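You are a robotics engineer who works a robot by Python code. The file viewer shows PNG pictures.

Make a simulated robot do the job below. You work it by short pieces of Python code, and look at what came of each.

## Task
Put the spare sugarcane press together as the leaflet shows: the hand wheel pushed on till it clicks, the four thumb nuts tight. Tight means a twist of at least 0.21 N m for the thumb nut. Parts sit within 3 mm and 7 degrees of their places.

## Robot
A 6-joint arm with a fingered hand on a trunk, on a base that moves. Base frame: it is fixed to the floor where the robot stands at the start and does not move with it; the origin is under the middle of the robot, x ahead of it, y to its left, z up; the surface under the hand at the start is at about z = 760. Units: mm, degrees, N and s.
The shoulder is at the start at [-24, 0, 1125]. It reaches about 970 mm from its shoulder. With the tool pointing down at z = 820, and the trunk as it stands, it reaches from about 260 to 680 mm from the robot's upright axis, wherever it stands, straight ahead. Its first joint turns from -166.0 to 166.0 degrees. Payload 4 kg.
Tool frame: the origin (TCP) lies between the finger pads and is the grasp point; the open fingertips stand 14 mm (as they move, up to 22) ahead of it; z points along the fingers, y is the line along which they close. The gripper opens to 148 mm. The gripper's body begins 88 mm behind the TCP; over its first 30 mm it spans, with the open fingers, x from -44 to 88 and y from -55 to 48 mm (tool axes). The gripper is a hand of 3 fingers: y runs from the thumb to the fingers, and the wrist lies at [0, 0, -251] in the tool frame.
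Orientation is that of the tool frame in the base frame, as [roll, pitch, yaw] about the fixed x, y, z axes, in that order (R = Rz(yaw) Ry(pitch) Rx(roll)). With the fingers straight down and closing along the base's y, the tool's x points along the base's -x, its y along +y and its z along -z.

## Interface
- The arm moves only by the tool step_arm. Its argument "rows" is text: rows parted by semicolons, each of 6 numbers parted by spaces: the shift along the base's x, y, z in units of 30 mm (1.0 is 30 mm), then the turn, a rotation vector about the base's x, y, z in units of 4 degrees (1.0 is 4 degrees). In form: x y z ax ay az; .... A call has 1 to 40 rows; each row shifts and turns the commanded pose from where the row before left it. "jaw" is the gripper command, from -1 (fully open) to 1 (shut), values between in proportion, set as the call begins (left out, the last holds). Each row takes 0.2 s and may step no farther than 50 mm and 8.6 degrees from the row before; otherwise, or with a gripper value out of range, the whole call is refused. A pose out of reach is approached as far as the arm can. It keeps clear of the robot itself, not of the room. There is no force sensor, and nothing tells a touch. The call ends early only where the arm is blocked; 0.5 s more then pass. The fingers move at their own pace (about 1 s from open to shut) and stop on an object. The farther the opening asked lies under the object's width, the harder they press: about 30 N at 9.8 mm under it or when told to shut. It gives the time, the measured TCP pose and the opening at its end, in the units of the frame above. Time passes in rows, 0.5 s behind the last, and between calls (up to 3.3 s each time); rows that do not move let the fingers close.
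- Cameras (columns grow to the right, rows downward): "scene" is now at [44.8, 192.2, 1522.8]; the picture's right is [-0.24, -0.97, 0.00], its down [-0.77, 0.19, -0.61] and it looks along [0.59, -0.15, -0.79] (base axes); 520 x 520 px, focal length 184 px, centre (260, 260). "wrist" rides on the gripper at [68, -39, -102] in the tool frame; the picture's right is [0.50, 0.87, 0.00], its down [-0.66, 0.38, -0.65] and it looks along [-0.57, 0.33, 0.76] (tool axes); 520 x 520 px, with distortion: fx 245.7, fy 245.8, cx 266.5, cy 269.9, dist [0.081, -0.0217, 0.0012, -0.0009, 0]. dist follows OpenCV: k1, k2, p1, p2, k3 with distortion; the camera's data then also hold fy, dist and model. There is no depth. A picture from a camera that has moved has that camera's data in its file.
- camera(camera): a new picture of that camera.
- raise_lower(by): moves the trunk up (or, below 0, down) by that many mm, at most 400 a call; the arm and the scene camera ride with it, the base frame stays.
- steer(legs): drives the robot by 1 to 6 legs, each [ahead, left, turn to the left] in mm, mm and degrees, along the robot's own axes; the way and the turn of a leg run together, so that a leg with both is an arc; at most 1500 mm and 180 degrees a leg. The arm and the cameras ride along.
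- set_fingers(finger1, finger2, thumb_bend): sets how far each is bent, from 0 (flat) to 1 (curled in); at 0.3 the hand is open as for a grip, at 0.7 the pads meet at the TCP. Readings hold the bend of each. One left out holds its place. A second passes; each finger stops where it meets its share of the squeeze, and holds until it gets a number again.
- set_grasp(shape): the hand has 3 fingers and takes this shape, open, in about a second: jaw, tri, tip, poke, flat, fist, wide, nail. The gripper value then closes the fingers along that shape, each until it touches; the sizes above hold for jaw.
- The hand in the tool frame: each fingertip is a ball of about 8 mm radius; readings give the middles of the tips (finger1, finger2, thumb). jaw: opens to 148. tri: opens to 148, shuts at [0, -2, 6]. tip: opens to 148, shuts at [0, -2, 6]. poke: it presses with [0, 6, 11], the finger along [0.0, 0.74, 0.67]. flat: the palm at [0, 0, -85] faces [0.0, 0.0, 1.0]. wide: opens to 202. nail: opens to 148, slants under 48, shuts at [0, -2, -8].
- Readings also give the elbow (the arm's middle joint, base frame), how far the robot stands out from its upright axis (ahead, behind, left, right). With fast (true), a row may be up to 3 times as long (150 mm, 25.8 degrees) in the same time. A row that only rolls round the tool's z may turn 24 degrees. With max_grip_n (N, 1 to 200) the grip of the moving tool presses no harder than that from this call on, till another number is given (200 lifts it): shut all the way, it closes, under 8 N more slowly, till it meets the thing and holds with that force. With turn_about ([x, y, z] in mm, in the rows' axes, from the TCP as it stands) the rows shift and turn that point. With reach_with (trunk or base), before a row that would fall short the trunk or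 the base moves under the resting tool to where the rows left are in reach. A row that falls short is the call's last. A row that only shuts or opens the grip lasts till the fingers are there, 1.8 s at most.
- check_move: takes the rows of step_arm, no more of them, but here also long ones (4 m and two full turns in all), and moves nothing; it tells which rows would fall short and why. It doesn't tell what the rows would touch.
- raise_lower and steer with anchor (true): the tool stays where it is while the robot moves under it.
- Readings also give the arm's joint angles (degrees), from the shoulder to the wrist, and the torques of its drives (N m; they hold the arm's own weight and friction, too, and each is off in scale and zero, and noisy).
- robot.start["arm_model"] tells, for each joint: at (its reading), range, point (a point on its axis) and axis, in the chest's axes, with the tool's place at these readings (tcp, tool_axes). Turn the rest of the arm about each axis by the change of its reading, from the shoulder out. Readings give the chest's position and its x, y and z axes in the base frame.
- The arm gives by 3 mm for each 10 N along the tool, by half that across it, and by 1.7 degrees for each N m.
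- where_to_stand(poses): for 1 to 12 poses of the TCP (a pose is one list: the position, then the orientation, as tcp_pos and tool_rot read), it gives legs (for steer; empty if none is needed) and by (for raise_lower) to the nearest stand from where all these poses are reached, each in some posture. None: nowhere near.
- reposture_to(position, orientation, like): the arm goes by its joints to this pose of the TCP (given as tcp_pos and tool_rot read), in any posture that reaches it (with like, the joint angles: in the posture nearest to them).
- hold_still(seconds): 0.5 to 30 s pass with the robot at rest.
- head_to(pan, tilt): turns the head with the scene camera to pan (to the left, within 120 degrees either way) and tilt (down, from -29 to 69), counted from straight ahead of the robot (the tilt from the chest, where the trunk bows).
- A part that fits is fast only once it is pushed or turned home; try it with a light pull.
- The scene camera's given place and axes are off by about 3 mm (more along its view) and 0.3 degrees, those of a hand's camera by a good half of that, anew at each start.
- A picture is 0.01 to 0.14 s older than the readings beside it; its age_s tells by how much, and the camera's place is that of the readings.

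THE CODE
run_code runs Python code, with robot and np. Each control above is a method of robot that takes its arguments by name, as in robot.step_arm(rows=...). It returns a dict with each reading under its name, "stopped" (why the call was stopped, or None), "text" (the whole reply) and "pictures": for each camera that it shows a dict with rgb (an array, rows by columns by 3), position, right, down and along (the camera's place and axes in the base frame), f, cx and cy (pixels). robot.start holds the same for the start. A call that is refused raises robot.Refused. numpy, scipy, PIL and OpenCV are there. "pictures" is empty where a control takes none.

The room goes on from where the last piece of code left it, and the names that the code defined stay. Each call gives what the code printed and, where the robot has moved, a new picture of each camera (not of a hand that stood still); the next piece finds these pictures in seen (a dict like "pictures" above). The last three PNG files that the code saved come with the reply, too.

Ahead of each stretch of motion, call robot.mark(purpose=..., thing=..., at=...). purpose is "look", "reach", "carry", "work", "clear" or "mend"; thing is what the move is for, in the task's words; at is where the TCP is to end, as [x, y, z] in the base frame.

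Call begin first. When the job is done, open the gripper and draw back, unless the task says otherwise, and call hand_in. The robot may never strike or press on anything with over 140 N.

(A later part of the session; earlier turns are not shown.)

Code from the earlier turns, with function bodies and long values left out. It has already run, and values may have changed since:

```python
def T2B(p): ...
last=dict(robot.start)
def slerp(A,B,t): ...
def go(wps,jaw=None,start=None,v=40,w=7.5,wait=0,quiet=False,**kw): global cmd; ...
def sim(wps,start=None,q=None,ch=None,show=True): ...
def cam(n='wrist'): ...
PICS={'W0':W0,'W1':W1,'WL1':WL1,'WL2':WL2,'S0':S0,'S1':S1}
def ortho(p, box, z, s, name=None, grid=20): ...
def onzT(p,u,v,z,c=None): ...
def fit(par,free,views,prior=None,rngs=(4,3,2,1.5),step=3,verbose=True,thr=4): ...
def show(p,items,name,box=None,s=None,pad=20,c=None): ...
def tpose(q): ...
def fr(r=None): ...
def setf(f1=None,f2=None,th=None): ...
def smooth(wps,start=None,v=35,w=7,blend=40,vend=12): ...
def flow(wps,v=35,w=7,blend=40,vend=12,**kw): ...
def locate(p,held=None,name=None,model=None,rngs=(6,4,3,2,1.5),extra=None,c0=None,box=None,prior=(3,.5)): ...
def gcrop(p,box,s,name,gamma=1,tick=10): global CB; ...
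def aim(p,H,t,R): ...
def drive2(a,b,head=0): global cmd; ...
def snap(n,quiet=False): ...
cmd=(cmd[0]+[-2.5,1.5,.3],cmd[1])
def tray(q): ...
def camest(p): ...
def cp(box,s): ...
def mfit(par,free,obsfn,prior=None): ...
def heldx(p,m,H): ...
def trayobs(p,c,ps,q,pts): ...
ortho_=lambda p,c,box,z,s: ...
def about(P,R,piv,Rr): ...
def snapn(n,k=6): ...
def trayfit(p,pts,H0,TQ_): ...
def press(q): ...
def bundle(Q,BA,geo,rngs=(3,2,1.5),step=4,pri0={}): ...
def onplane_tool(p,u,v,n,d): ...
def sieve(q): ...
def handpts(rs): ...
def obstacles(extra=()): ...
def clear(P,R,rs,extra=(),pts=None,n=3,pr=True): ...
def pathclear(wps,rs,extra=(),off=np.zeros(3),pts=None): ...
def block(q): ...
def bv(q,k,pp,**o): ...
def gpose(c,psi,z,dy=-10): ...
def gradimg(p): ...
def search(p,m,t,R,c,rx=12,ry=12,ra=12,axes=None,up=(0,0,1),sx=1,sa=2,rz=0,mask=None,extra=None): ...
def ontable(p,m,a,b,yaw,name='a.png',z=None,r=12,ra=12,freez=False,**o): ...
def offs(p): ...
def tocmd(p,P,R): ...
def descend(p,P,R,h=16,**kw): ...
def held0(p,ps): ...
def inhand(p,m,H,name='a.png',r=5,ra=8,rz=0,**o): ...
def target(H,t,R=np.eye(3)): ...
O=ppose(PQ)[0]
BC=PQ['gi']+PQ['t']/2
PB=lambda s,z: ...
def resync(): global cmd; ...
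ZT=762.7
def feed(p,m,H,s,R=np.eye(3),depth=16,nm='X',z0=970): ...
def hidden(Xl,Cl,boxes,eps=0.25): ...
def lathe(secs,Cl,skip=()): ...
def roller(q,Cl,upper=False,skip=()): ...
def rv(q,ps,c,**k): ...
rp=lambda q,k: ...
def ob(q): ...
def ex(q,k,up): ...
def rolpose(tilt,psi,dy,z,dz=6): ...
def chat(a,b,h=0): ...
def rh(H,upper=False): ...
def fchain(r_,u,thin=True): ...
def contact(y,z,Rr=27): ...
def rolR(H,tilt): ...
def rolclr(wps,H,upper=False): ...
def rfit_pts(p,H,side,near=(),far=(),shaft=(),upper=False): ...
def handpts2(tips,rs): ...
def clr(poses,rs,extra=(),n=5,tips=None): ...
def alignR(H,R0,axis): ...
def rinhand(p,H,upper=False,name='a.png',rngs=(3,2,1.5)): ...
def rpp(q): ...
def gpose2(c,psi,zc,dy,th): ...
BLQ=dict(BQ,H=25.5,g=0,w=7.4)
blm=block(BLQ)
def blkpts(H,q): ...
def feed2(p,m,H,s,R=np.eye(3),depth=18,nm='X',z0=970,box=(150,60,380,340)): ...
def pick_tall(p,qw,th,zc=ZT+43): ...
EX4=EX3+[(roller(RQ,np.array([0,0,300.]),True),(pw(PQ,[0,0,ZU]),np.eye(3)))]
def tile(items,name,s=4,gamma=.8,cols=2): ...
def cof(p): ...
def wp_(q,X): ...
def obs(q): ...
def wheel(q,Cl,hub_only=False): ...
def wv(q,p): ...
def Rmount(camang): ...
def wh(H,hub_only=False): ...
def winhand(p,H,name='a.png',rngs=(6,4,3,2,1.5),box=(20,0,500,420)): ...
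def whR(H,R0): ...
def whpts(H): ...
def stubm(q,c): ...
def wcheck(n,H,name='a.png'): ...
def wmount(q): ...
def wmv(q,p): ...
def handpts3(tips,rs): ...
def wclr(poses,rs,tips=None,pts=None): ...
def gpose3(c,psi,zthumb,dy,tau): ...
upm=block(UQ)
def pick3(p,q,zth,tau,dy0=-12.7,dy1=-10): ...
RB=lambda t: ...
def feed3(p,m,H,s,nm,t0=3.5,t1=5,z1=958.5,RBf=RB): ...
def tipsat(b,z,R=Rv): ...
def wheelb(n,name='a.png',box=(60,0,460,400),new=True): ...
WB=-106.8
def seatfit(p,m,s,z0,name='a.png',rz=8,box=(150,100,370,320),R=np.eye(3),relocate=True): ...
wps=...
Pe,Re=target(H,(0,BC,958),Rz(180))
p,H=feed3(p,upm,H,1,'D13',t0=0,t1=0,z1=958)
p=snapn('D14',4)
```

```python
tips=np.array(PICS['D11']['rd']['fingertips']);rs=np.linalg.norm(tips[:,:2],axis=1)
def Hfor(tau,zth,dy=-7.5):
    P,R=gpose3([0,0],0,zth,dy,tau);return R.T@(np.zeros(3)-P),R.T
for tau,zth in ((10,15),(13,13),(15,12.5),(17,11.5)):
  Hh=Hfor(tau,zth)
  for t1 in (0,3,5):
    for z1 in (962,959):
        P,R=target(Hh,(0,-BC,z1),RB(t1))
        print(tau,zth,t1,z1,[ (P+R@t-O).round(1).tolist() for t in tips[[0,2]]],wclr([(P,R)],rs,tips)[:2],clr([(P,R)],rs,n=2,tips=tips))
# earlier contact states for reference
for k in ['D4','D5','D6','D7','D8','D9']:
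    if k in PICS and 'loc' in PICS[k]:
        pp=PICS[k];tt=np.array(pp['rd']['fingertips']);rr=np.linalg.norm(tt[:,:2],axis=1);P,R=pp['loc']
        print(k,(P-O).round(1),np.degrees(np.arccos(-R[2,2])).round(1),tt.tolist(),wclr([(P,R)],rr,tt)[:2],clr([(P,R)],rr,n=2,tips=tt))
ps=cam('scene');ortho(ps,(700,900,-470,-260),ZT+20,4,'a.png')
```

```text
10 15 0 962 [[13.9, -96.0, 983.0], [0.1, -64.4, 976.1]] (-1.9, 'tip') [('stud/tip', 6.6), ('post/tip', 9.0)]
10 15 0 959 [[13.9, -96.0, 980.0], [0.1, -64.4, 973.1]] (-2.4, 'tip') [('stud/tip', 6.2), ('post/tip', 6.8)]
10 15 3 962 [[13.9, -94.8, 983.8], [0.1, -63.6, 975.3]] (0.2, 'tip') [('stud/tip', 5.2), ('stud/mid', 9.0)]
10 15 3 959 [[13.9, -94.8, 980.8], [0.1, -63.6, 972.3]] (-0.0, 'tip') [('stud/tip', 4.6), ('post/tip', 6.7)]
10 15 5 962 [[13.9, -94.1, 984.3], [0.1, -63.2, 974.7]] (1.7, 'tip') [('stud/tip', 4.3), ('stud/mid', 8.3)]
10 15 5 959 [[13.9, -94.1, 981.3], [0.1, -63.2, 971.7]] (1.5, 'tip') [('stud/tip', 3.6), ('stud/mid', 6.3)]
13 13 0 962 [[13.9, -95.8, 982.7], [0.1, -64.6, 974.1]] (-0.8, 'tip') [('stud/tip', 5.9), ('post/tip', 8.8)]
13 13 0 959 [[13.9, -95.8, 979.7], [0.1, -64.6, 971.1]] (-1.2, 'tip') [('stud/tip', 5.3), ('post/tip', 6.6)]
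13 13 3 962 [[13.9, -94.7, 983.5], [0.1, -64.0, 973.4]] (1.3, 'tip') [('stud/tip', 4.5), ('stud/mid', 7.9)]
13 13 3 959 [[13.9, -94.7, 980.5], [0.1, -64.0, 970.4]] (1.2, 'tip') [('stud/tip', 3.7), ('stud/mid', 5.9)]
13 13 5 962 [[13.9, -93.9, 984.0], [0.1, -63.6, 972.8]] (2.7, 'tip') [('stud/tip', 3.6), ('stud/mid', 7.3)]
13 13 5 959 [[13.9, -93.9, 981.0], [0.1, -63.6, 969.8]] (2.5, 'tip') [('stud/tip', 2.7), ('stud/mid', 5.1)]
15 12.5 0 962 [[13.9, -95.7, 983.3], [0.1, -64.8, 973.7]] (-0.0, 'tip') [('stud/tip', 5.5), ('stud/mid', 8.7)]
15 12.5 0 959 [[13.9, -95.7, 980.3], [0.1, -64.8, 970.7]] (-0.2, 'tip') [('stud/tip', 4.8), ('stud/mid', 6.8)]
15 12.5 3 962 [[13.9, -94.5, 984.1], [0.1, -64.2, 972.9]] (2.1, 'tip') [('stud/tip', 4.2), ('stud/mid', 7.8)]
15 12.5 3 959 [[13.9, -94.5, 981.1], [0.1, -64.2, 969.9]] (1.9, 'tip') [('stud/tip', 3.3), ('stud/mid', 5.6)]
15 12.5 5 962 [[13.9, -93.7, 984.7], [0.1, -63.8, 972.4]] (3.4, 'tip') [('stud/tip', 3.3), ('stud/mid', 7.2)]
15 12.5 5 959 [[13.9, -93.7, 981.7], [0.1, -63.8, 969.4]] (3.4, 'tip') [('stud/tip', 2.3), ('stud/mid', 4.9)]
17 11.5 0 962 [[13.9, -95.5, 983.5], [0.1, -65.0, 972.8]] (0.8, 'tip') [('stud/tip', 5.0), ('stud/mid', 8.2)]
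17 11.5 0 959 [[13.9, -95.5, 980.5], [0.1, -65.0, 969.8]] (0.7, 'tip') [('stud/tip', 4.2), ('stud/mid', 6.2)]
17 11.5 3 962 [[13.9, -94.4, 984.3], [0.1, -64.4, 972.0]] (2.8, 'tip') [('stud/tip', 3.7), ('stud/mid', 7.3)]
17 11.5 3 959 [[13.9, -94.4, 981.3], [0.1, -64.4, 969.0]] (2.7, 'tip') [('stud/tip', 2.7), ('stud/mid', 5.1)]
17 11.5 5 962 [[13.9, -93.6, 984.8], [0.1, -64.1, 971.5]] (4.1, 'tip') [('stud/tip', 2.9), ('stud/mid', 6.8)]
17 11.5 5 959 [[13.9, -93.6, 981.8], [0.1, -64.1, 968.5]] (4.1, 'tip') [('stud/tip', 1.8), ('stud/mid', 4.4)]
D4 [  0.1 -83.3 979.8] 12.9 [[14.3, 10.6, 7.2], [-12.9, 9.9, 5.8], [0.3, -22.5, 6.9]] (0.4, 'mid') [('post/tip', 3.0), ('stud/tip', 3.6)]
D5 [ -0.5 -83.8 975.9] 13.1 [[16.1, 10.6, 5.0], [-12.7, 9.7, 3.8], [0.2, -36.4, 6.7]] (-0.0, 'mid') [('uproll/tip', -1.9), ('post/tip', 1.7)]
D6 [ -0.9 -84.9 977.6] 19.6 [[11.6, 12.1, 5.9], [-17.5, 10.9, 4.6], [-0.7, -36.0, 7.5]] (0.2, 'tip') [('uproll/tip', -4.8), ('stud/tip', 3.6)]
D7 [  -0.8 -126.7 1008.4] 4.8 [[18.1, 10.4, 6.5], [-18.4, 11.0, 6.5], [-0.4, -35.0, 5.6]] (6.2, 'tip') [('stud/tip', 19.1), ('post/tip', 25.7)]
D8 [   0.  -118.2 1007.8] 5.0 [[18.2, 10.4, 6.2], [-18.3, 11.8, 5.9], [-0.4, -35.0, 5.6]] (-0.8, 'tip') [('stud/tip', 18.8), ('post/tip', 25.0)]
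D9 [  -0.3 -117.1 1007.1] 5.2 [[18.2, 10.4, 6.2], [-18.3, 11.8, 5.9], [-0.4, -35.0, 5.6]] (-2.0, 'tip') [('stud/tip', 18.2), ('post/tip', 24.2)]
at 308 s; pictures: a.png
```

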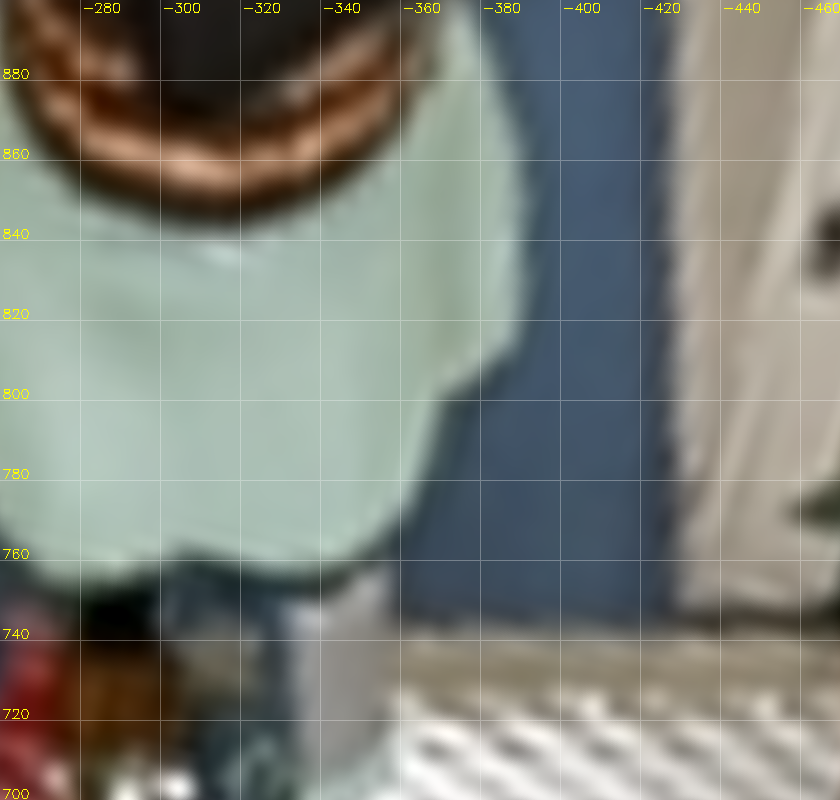

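```python
Ph,Rh=gpose3([814,-362],-73,ZT+12.5,-11,15)
rs=fr()[:,0]
wps=[(cmd[0]+[0,0,42],cmd[1]),(np.array([770,-335,1025.]),slerp(cmd[1],Rh,.6)),(Ph+[0,0,130],Rh),(Ph+[0,0,48],Rh)]
sim(wps+[(Ph,Rh)],start=cmd)
S=smooth(wps,cmd,40,7,45,10);print(len(S),clr(S[2:],rs),wclr(S,rs),clr([(Ph,Rh)],rs),wclr([(Ph,Rh)],rs))
hp=handpts(rs);X=np.concatenate([hp[:,:3]@R.T+P for P,R,*_ in S+[(Ph,Rh)]]);print((X[:,1]-np.tile(hp[:,3],len(S)+1)).min())
```

```text
[ 630.84 -293.96 1019.91] [-23.41   6.22 120.42  -6.4   48.11 117.24] 
[ 770. -335. 1025.] [-13.83  15.3  105.69  -8.73  42.49  45.28] 
[ 822.86 -359.29  917.03] [ -6.65  28.93 104.59   4.63  24.26 -14.75] 
[ 822.86 -359.29  835.03] [ -6.51  38.43 104.32   7.52  15.09 -17.92] 
[ 822.86 -359.29  787.03] [ -6.43  44.51 102.8   10.85  10.59 -21.4 ] 
23 [('stud/tip', 12.4), ('stud/mid', 33.9), ('post/tip', 35.5), ('upgear/tip', 44.5), ('post/cam', 45.9)] (82.3, 'body', [125.0, -35.0, 981.0]) [('post/cam', 45.9), ('base/mid', 49.9), ('base/prox', 50.0), ('plate/cam', 53.6), ('base/tip', 55.5)] (72.3, 'body', [126.0, -44.0, 963.0])
-421.5397984694547
at 308 s; pictures: none, as the robot has not moved
```

```python
p=PICS['D14'];c=p['cloc']
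gcrop(p,(400,0,520,190),6,'a.png')
print(onzT(p,443,95,ZT,c))
for P,R in [(Ph,Rh),(Ph+[0,0,48],Rh)]:
    X=hp[:,:3]@R.T+P;k=(X[:,1]-hp[:,3]).argmin();print(X[k],hp[k])
ps=cam('scene');gcrop(ps,(235,195,335,300),9,'b.png')
```

```text
[ 755.65 -448.19  762.7 ]
[ 777.57 -413.54  967.88] [ -38.64  -10.35 -190.      8.      3.  ]
[ 777.57 -413.54 1015.88] [ -38.64  -10.35 -190.      8.      3.  ]
at 308 s; pictures: a.png, b.png
```

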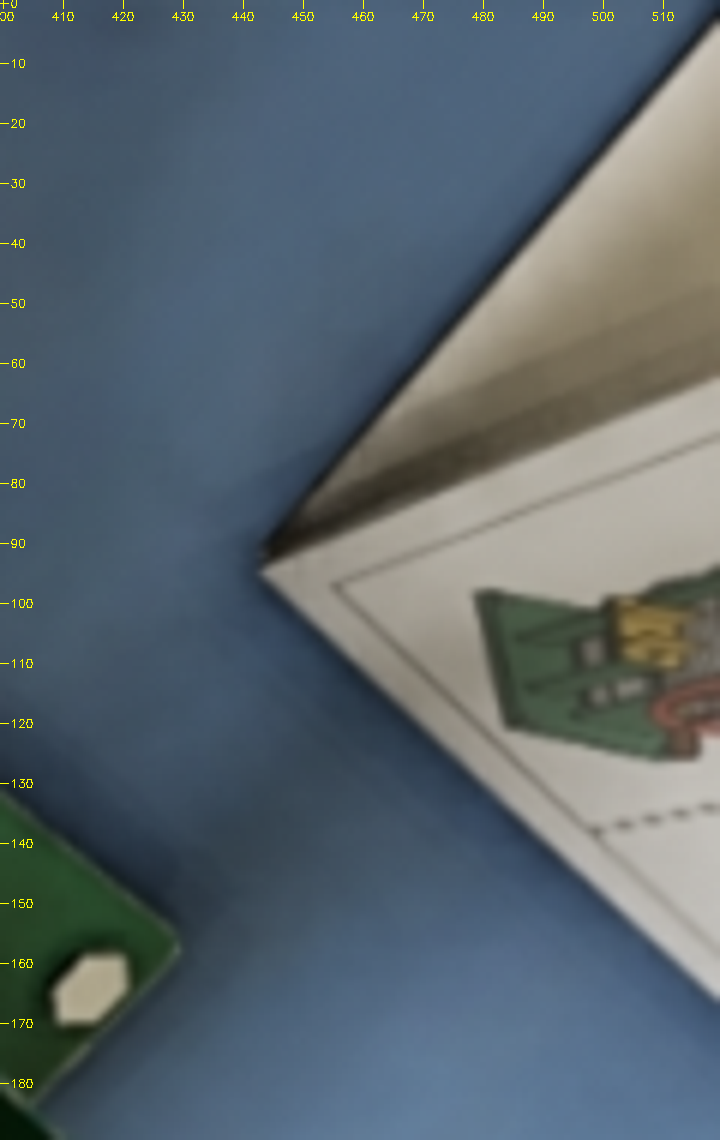

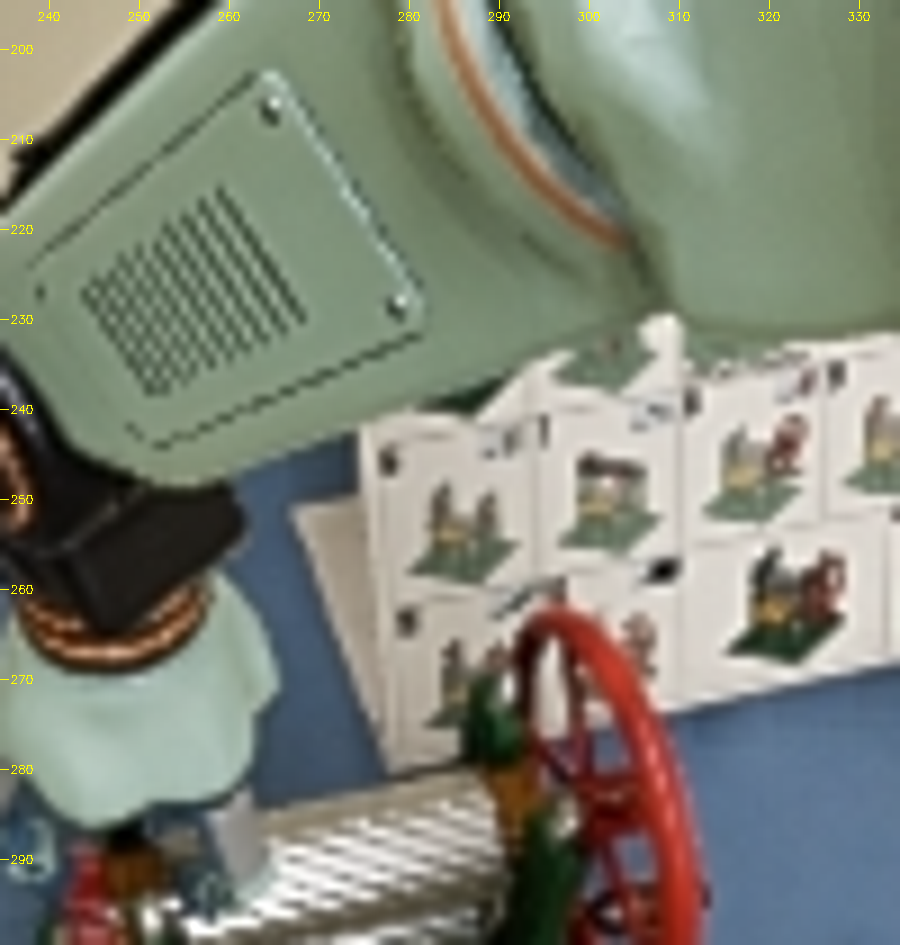

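```python
robot.mark(purpose='reach',thing='blue block',at=T2B(Ph).tolist())
r=flow(wps,v=40,w=7,blend=45,vend=10)
p=snapn('E1',4);q=ontable(p,blm,814,-362,-73)
```

```text
t 313.0 tcpT [ 823.39 -358.22  834.2 ] rotT [163.9  -0.5 107.1] w 36.3 J [-6.2, 38.3, 0.0, 105.2, 12.1, 13.6, -22.7] base [ 290.76 -431.87] 16.5 chest [ 234.19 -432.85 1129.6 ] [-275.0, 42.0]
  err [ 0.53  1.07 -0.83] [ 0.8  -0.91  0.1 ]
E1 cam-cmd [ 0.    0.97 -0.16] [0.78, -0.71, 0.26] read-cmd [ 0.53  1.07 -0.83] fk-cmd [-0.41  0.54 -0.83] mean [-0.29  0.86 -0.61]
a=808.95(0.06) b=-356.87(0.06) yaw=-70.76(0.21) | n [368] rms 0.31
a.png box [189, 115, 274, 228] s 8
at 313 s; pictures: scene, wrist, a.png
```

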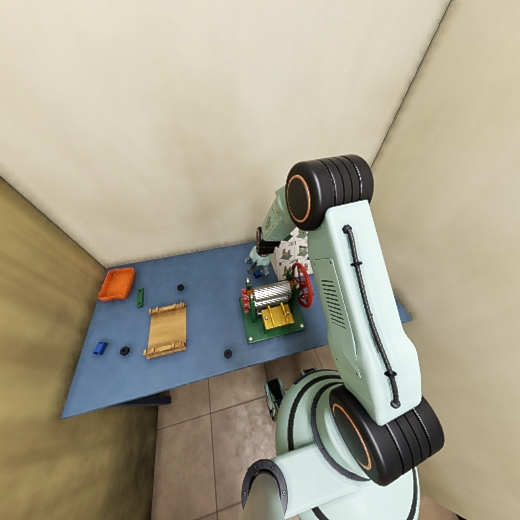

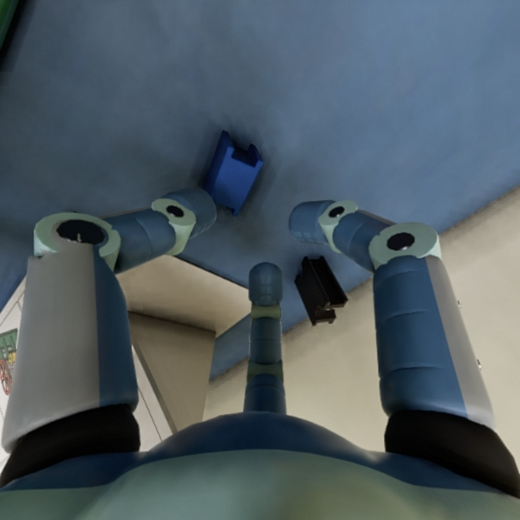

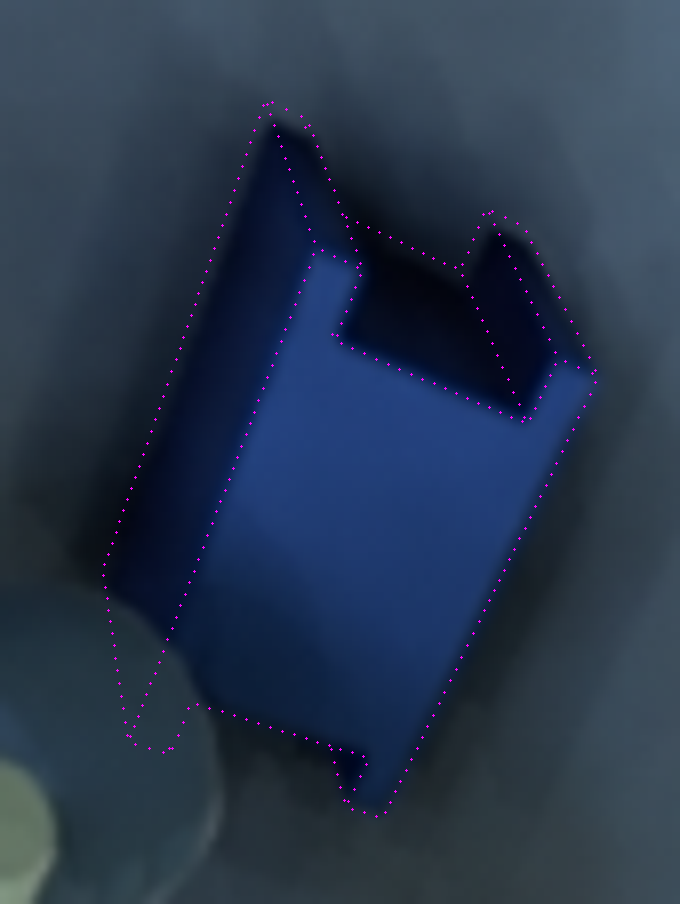

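```python
c=camest(p)
q2=dict(q);q2.update(BLQ)
q2=fit(q2,['a','b','yaw','H','z'],[(p,lambda q:(block(q),tpose(q),c),{})],step=1,rngs=(3,2.5,2,1.5))
q3=dict(q);q3.update(BLQ);q3=fit(q3,['a','b','yaw','H'],[(p,lambda q:(block(q),tpose(q),c),{})],step=1,rngs=(3,2.5,2,1.5))
show(p,[(block(q2),tpose(q2),c)],'a.png',pad=12,s=8)
gcrop(p,(190,115,280,230),9,'b.png',gamma=.55)
```

```text
a=809.72(0.18) b=-357.28(0.10) yaw=-70.75(0.19) H=22.74(0.30) z=763.58(0.59) | n [353] rms 0.18
a=809.95(0.08) b=-357.40(0.06) yaw=-70.76(0.19) H=23.11(0.19) | n [354] rms 0.19
a.png box [190, 117, 274, 227] s 8
at 313 s; pictures: a.png, b.png
```

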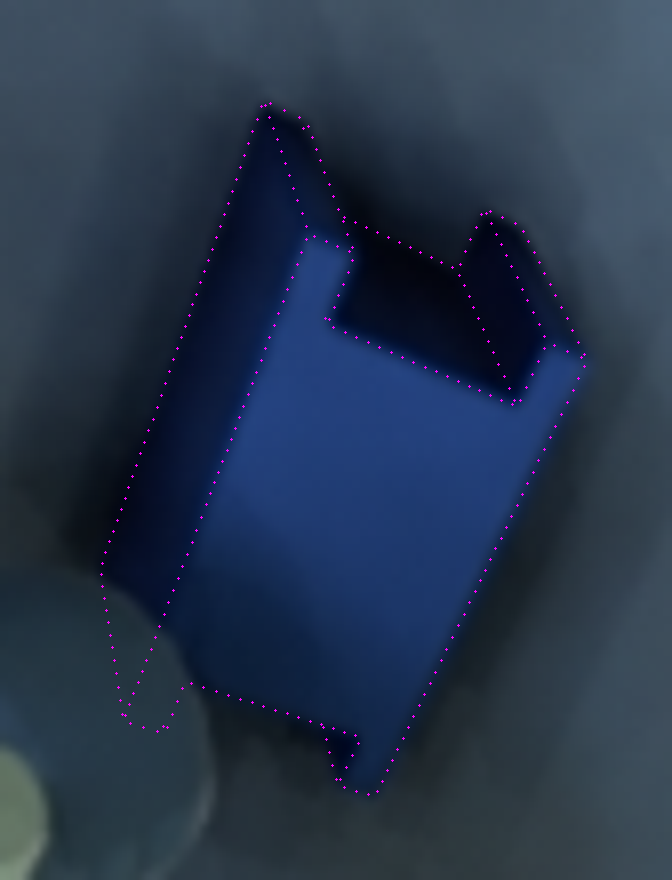

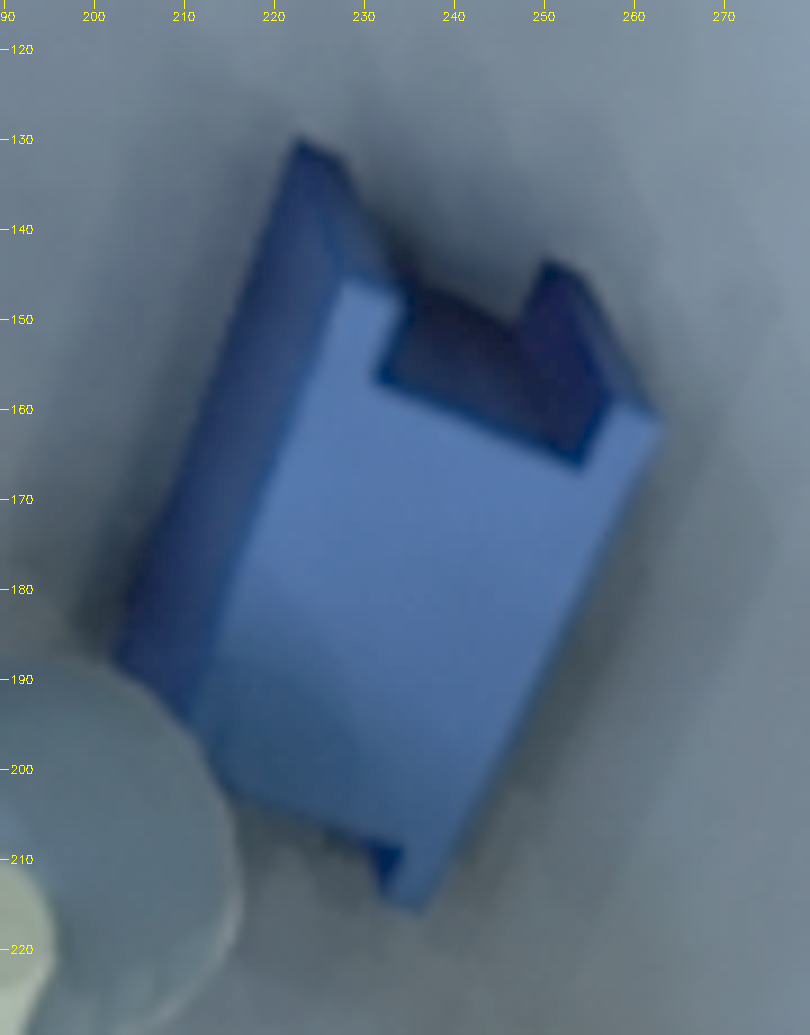

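```python
BLQ['H']=23.0;blm=block(BLQ);q={k:q3[k] for k in ('a','b','z','yaw')}
def pick4(p,q,zth,tau,dy0=-11.8,dy1=-10):
    Pg,Rg=tocmd(p,*gpose3([q['a'],q['b']],q['yaw'],zth,dy0,tau));Pg2,_=tocmd(p,*gpose3([q['a'],q['b']],q['yaw'],zth,dy1,tau))
    r=go([(Pg+[0,0,22],Rg,16),(Pg+[0,0,3],Rg,9),(Pg2,Rg,4)],start=cmd);print(r['stopped'],r['fingertips'])
    r=setf(.66,.66,.635);print(r['fingertips'])
pick4(p,q,ZT+11,14)
p=snapn('E2');H0=held0(p,tpose(q));print(H0[0]);H=inhand(p,blm,(H0[0]+[0,2,0],H0[1]))
```

```text
t 314.7 tcpT [ 820.4  -355.65  784.5 ] rotT [165.7  -0.3 109.2] w 36.3 J [-6.5, 44.6, 0.0, 102.9, 12.8, 11.4, -25.3] base [ 290.67 -431.84] 16.5 chest [ 234.1  -432.83 1129.6 ] [-275.0, 42.0]
  err [ 2.23 -0.16 -1.25] [ 0.93 -0.68  0.14]
None [[18.9, 10.5, 6.6], [-18.5, 11.5, 6.7], [0.0, -35.2, 5.8]]
bend [0.65, 0.65, 0.63] r,z [[17.6, 6.9], [16.8, 6.3], [24.4, 7.1]] w 21.5
[[13.7, 11.1, 6.9], [-13.8, 9.5, 6.3], [-0.4, -24.4, 7.1]]
E2 cam-cmd [ 1.57 -1.25 -0.2 ] [0.74, -0.59, 0.18] read-cmd [ 2.14 -0.13 -1.45] fk-cmd [-0.63 -1.28 -0.94] mean [ 0.69 -0.89 -0.86]
[  1.97 -13.83  19.43]
x=0.98(0.26) y=-10.30(0.22) z=19.83(0.43) u=-3.95(0.39) v=-0.95(0.35) w=-0.05(0.34) | n [147] rms 0.17
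a.png box [197, 161, 313, 296] s 8
H [  0.98 -10.3   19.83] [ 9.96 -0.94  0.02]
at 316 s; pictures: scene, wrist, a.png
```

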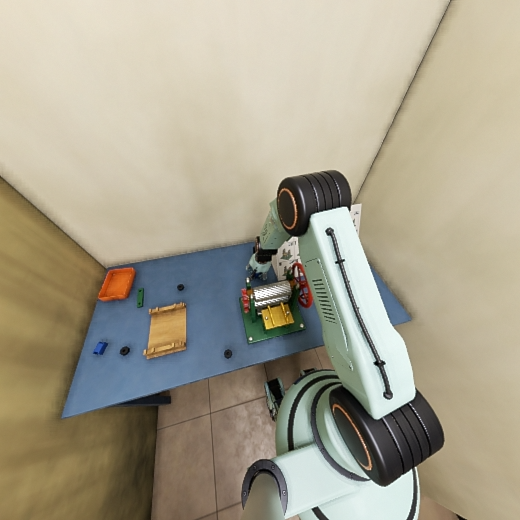

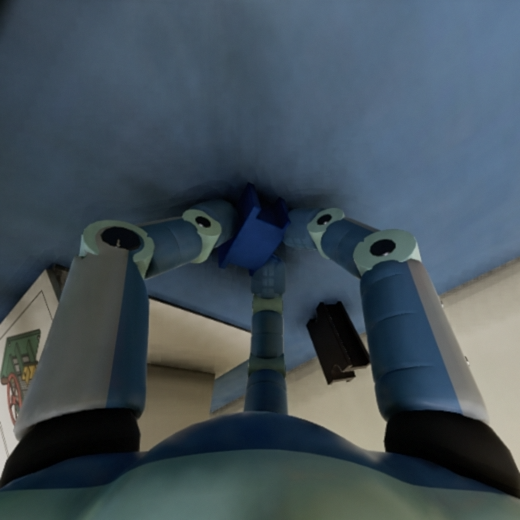

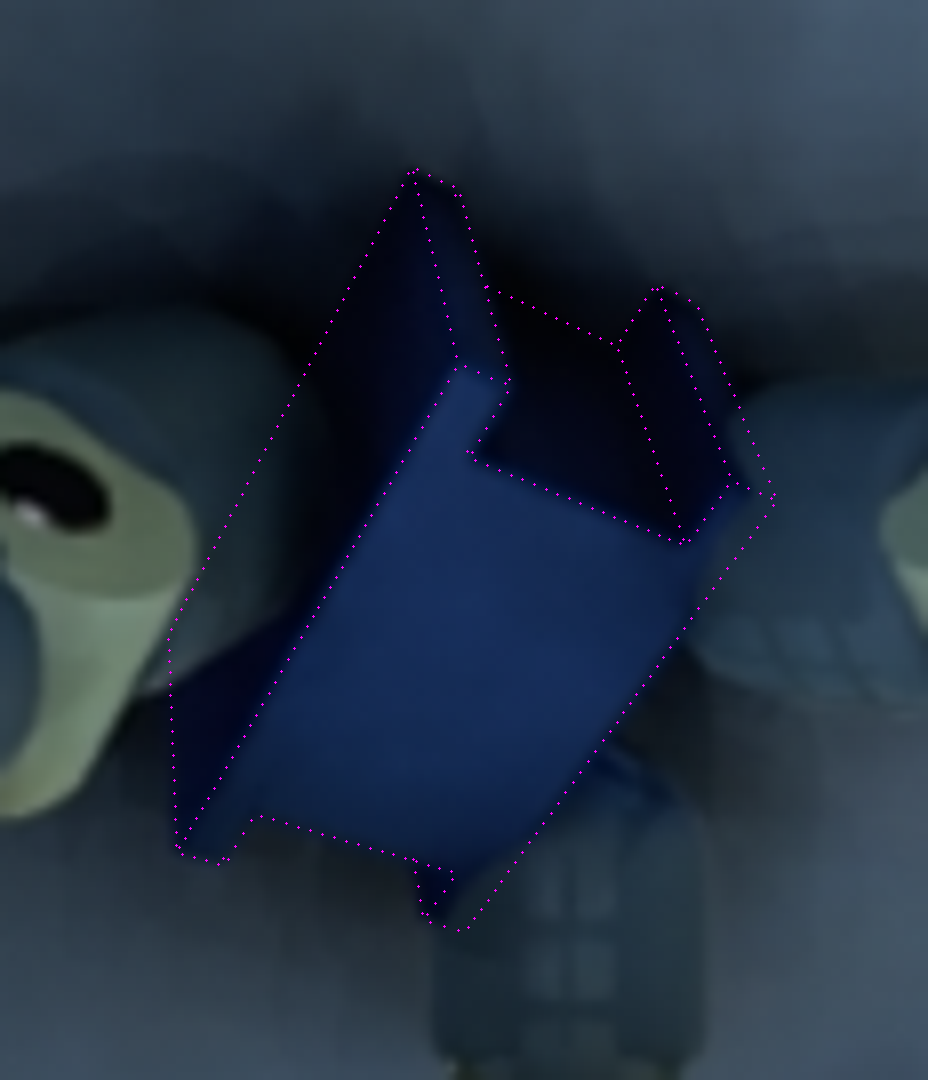

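```python
tips=np.array(last['fingertips']);rs=fr()[:,0]
Pt,Rt=target(H,(0,-BC+2,979),RB(5))
wps=[(cmd[0]+[-5,0,150],cmd[1]),(np.array([745,-385,1045.]),slerp(cmd[1],Rt,.55)),(Pt+[0,14,42],Rt),(Pt,Rt)]
sim(wps,start=cmd)
S=smooth(wps,cmd,40,7,40,9)
print(len(S),clr(S,rs,tips=tips),wclr(S,rs,tips))
B=blkpts(H,BLQ);X=np.concatenate([B[:,:3]@R.T+P-O for P,R,*_ in S]);print(X[(abs(X[:,0])<50)&(abs(X[:,0])>24)][:,2].min())
for t1 in (3,5,7):
    P,R=target(H,(0,-BC,962),RB(t1));print(t1,wclr([(P,R)],rs,tips)[:2],clr([(P,R)],rs,n=2,tips=tips))
```

```text
[ 813.17 -355.49  935.75] [ -7.35  26.54 104.68   3.14  28.15 -14.78] 
[ 745. -385. 1045.] [-12.62   9.9  110.93 -19.13  44.5   65.86] 
[ 630.88 -432.98 1042.8 ] [-11.09   0.41 124.82 -21.14  51.22 114.67] 
[ 630.88 -446.98 1000.8 ] [ -8.64   4.6  128.   -23.64  43.68 116.1 ] 
25 [('stud/tip', 6.8), ('post/tip', 18.0), ('stud/mid', 18.4), ('uproll/tip', 24.4), ('post/cam', 39.3)] (3.5, 'tip', [17.0, -95.0, 1005.0])
1020.1553470580803
3 (-1.3, 'tip') [('stud/tip', 4.4), ('post/tip', 6.1)]
5 (0.2, 'tip') [('stud/tip', 3.4), ('stud/mid', 5.8)]
7 (1.5, 'tip') [('stud/tip', 2.5), ('stud/mid', 5.1)]
at 316 s; pictures: none, as the robot has not moved
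```

```python
Pt,Rt=target(H,(0,-BC+2,979),RB(7));wps[-2:]=[(Pt+[0,14,42],Rt),(Pt,Rt)]
robot.mark(purpose='carry',thing='blue block',at=T2B(target(H,(0,-BC,962),RB(7))[0]).tolist())
r=flow(wps,v=40,w=7,blend=40,vend=9);print(r['fingertips'])
p=snapn('E3',4);H=inhand(p,blm,H,'b.png',r=3,ra=4,rz=3)
locate(p,(blm,H),'a.png',rngs=(6,4,3,2,1.5),prior=(1.5,.25),extra=EX4)
```

```text
t 321.5 tcpT [ 631.17 -445.25  999.7 ] rotT [162.2  -1.2   0.4] w 20.7 J [-10.7, 5.2, 0.0, 128.2, -27.9, 44.6, 121.1] base [ 290.67 -431.84] 16.5 chest [ 234.1  -432.83 1129.6 ] [-275.0, 42.0]
  err [ 0.29  0.96 -1.25] [-0.83 -0.29  0.25]
[[14.2, 9.3, 5.6], [-13.4, 9.0, 6.1], [-0.4, -24.4, 7.1]]
E3 cam-cmd [ 0.46  1.06 -0.17] [-0.85, -0.23, 0.44] read-cmd [ 0.29  0.96 -1.25] fk-cmd [ 0.18 -0.27 -1.01] mean [-0.02  0.58 -0.81]
x=1.30(0.18) y=-9.91(0.14) z=19.07(0.34) u=-2.70(0.25) v=0.63(0.31) w=0.11(0.31) | n [163] rms 0.22
b.png box [197, 161, 312, 297] s 8
H [ 1.3  -9.91 19.07] [ 7.27 -0.3   0.09]
Ax=1.53(0.26) Ay=-1.71(0.30) Az=-0.68(0.28) Au=0.11(0.07) Av=0.32(0.05) Aw=-0.17(0.12) | n [241] rms 0.33
tool [ 632.18 -446.51 1000.33] tool-cmd [1.3, -0.29, -0.62] [-0.74, 0.08, 0.27]
held rel press [1.56, -77.82, 979.18] [10.44, 0.56, -179.67]
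a.png box [0, 0, 318, 300] s 3.77
at 321 s; pictures: scene, wrist, b.png, a.png
```

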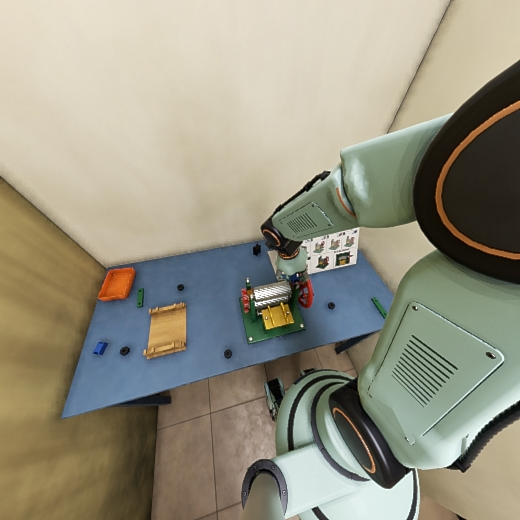

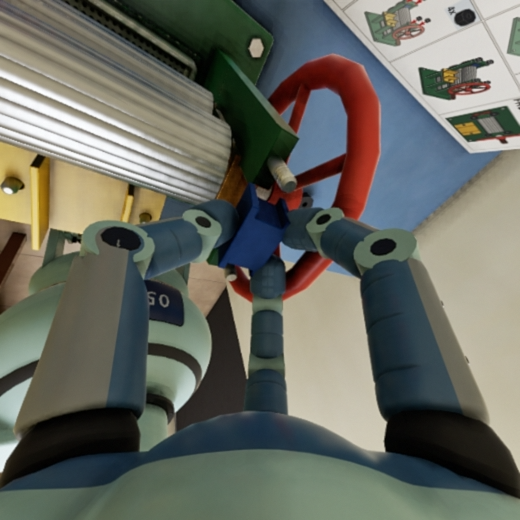

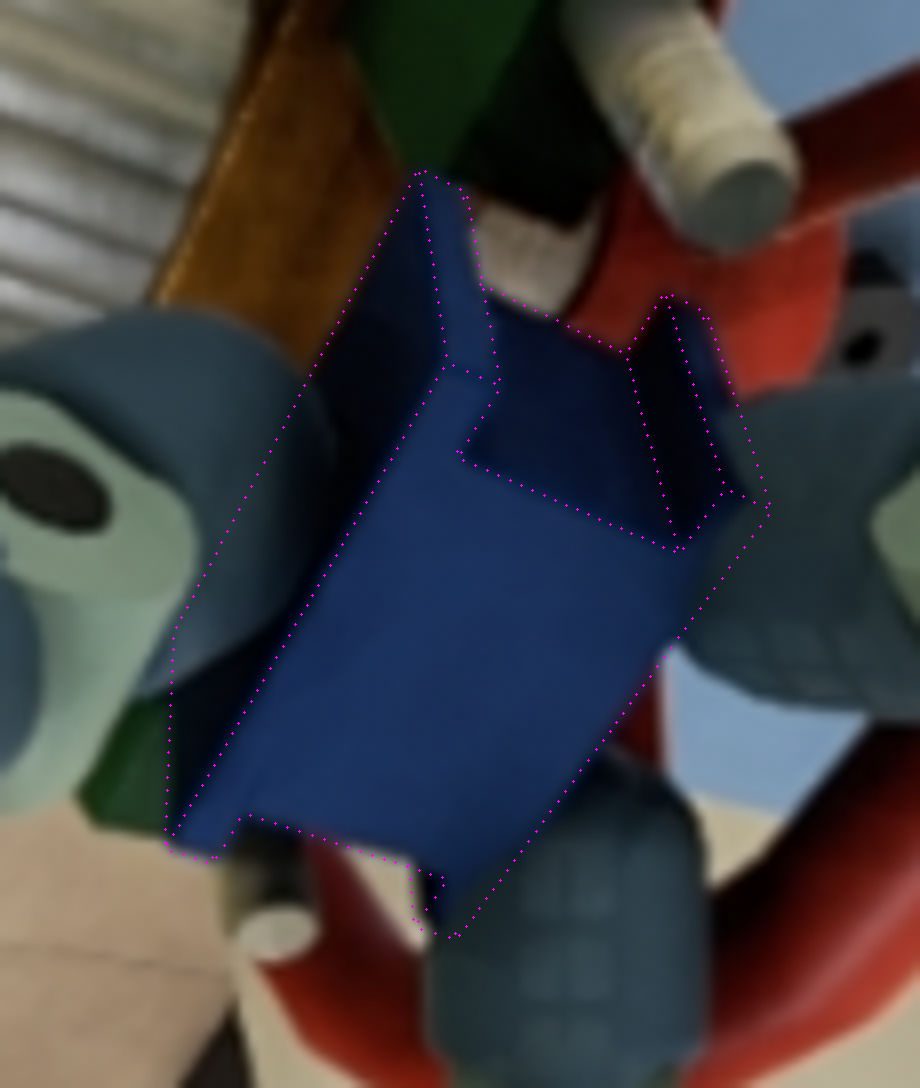

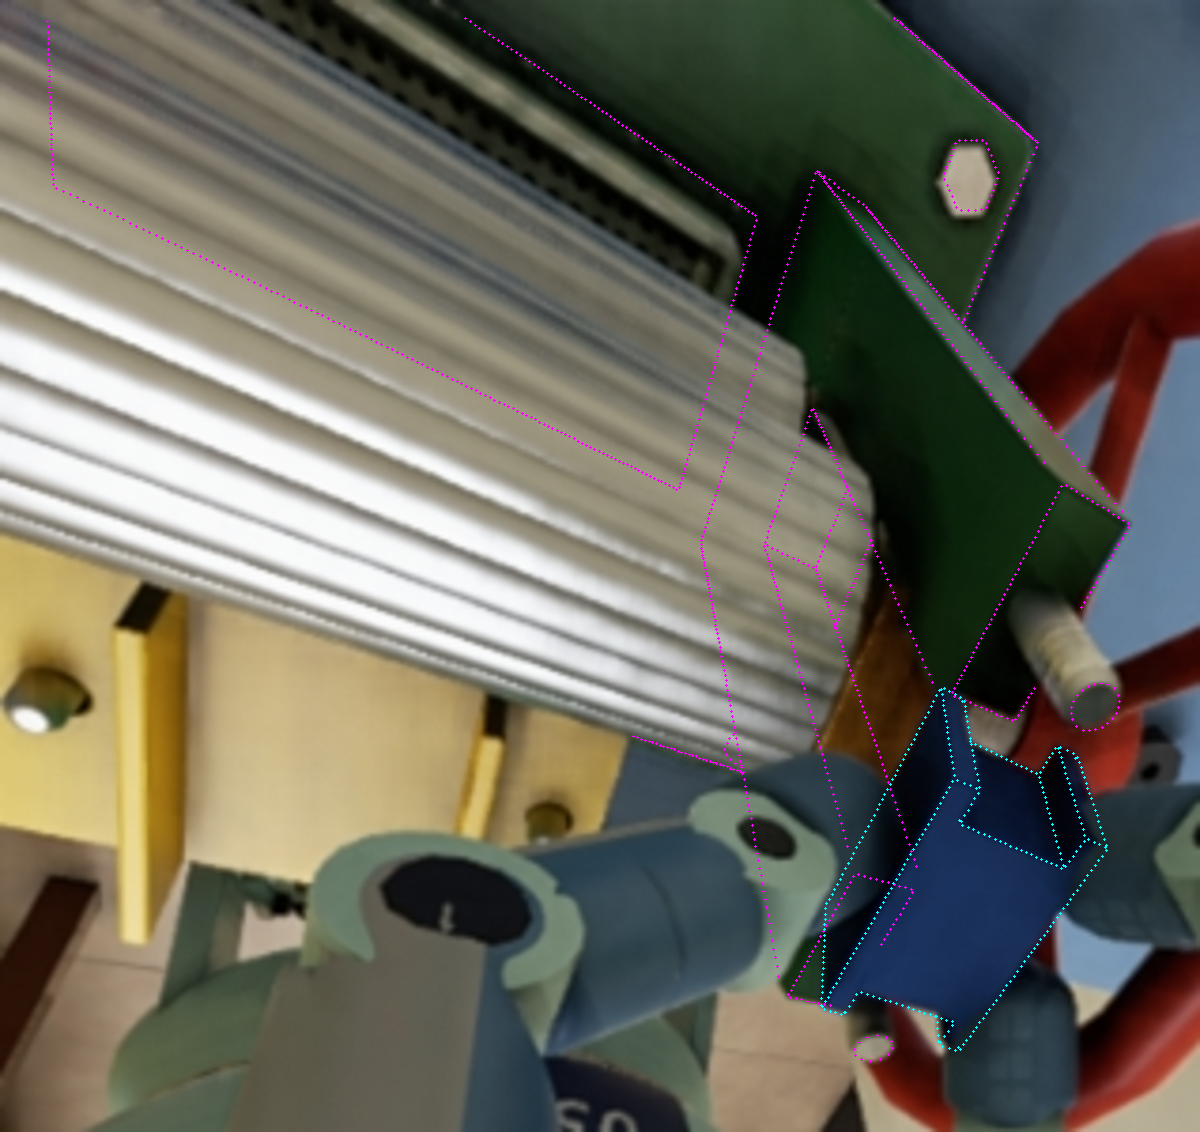

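```python
tips=np.array(last['fingertips']);rs=fr()[:,0]
for t1 in (8,10,12):
  for z1,db in ((970,0),(965,.3),(961,.6)):
    P,R=target(H,(0,-BC-db,z1),RB(t1));print(t1,z1,wclr([(P,R)],rs,tips)[:2],clr([(P,R)],rs,n=2,tips=tips))
_,qq=wheelb('E3',new=False);print(qq['b'],WB)
```

```text
8 970 (2.8, 'tip') [('stud/tip', 4.6), ('stud/mid', 10.6)]
8 965 (2.0, 'tip') [('stud/tip', 3.7), ('stud/mid', 7.0)]
8 961 (1.4, 'tip') [('stud/tip', 3.1), ('stud/mid', 4.8)]
10 970 (4.0, 'tip') [('stud/tip', 4.0), ('stud/mid', 10.3)]
10 965 (3.4, 'tip') [('stud/tip', 2.8), ('stud/mid', 6.5)]
10 961 (2.9, 'tip') [('stud/tip', 2.1), ('stud/mid', 4.0)]
12 970 (5.1, 'tip') [('stud/tip', 3.5), ('stud/mid', 10.1)]
12 965 (4.7, 'tip') [('stud/tip', 2.0), ('stud/mid', 6.0)]
12 961 (4.2, 'tip') [('stud/tip', 1.1), ('stud/mid', 3.2)]
Ax=1.33(0.21) Ay=-0.71(0.24) Az=-0.28(0.23) Au=-0.12(0.06) Av=0.18(0.04) Aw=0.07(0.10) | n [243] rms 0.37
tool [ 631.99 -446.61 1000.2 ] tool-cmd [1.11, -0.39, -0.75] [-0.72, 0.01, 0.38]
b=-106.38(0.05) | n [649] rms 0.40
tips [[14.0, -92.0, 997.9], [-13.6, -92.1, 996.9], [-0.7, -60.5, 986.0]]
a.png box [60, 0, 460, 400] s 3
-106.38282409757551 -106.8
at 321 s; pictures: a.png
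```

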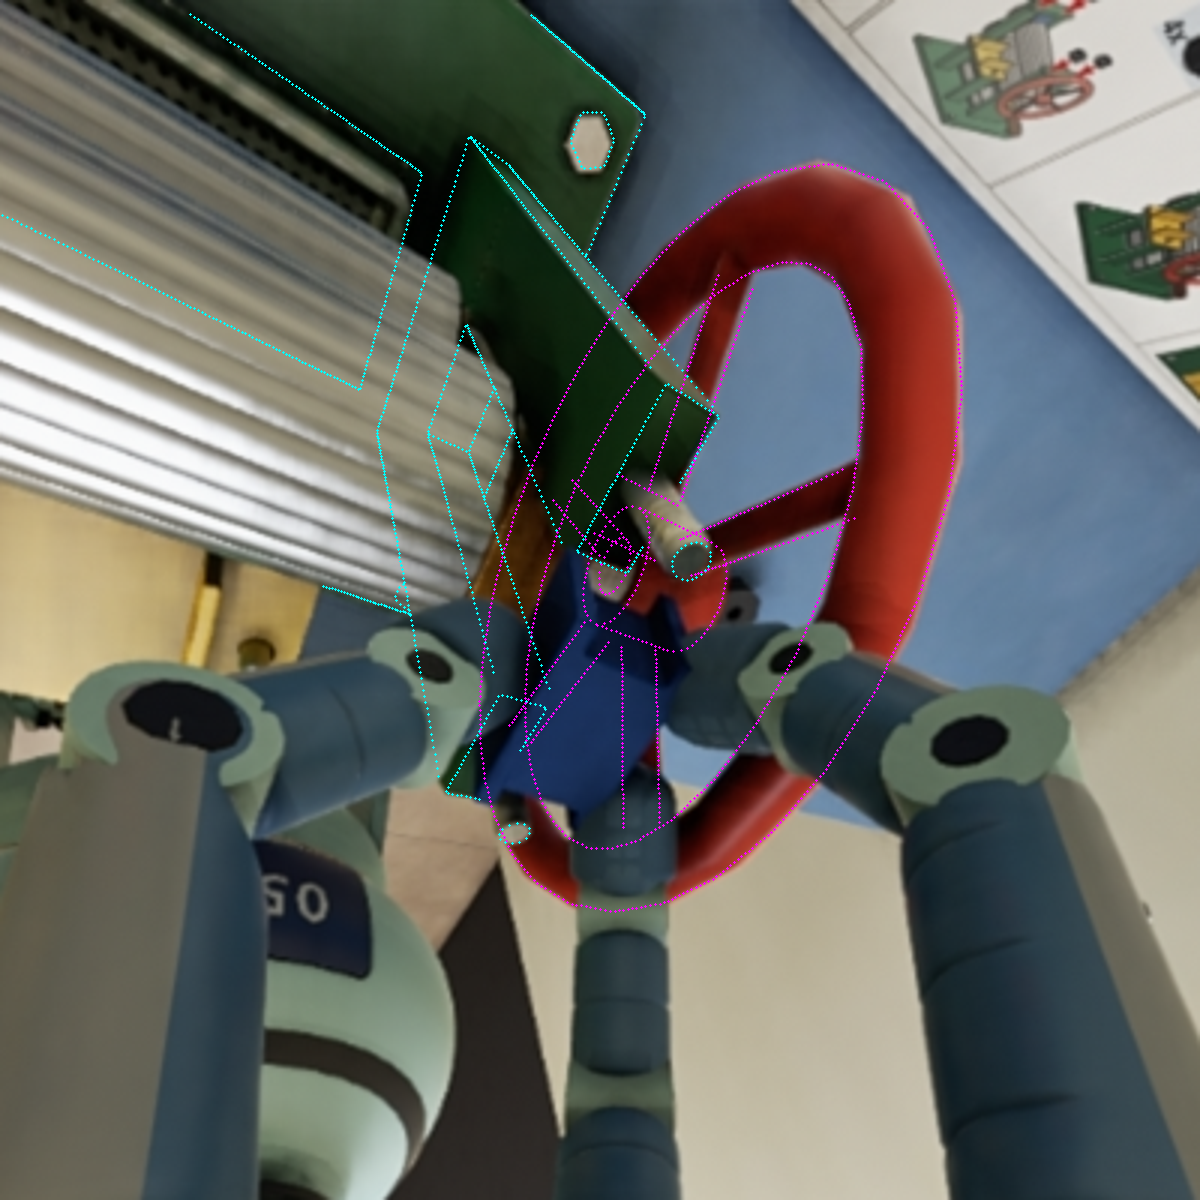

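```python
WB=-106.5
Pa,Ra=aim(p,H,(0,-BC+.1,971),RB(9.5));Pb,Rb=aim(p,H,(0,-BC-.6,961),RB(9.5));print(Pa-cmd[0],Pb-Pa)
r=go([(Pa,Ra,4.5),(Pb,Rb,2.6)],start=cmd);print(r['fingertips'])
p=snapn('E4',4);H=inhand(p,blm,H,'b.png',r=2,ra=2,rz=2)
locate(p,(blm,H),'a.png',rngs=(4,3,2,1.5),prior=(1.5,.25),box=(100,60,400,360),extra=EX4)
```

```text
[-1.19 -1.43 -8.1 ] [ -0.   -0.7 -10. ]
t 322.9 tcpT [ 629.89 -447.79  983.7 ] rotT [162.7  -1.    0.1] w 20.7 J [-9.8, 7.0, 0.0, 129.1, -28.1, 42.0, 121.7] base [ 290.79 -431.77] 16.6 chest [ 234.57 -432.65 1129.7 ] [-275.0, 42.0]
  err [0.21 0.55 0.84] [-1.25 -0.71  0.38]
[[14.2, 9.3, 5.6], [-13.4, 9.0, 6.1], [-0.4, -24.4, 7.1]]
E4 cam-cmd [3.03 0.93 0.51] [-0.95, -0.64, 0.42] read-cmd [0.21 0.55 0.84] fk-cmd [-0.11 -0.44  0.7 ] mean [0.71 0.35 0.68]
x=2.78(0.32) y=-10.29(0.19) z=17.80(0.44) u=0.62(0.36) v=0.97(0.38) w=1.65(0.30) | n [147] rms 0.24
b.png box [197, 160, 313, 297] s 8
H [  2.78 -10.29  17.8 ] [ 7.88  0.65 -0.32]
Ax=2.23(0.39) Ay=1.81(0.30) Az=3.83(0.27) Au=-0.13(0.06) Av=-0.10(0.07) Aw=-0.28(0.10) | n [170] rms 0.29
tool [ 634.79 -445.49  987.24] tool-cmd [5.1, 2.85, 4.38] [-1.08, -0.74, 0.14]
held rel press [5.74, -75.88, 967.25] [9.26, 1.59, -179.61]
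a.png box [100, 60, 400, 360] s 4.0
at 323 s; pictures: scene, wrist, b.png, a.png
```

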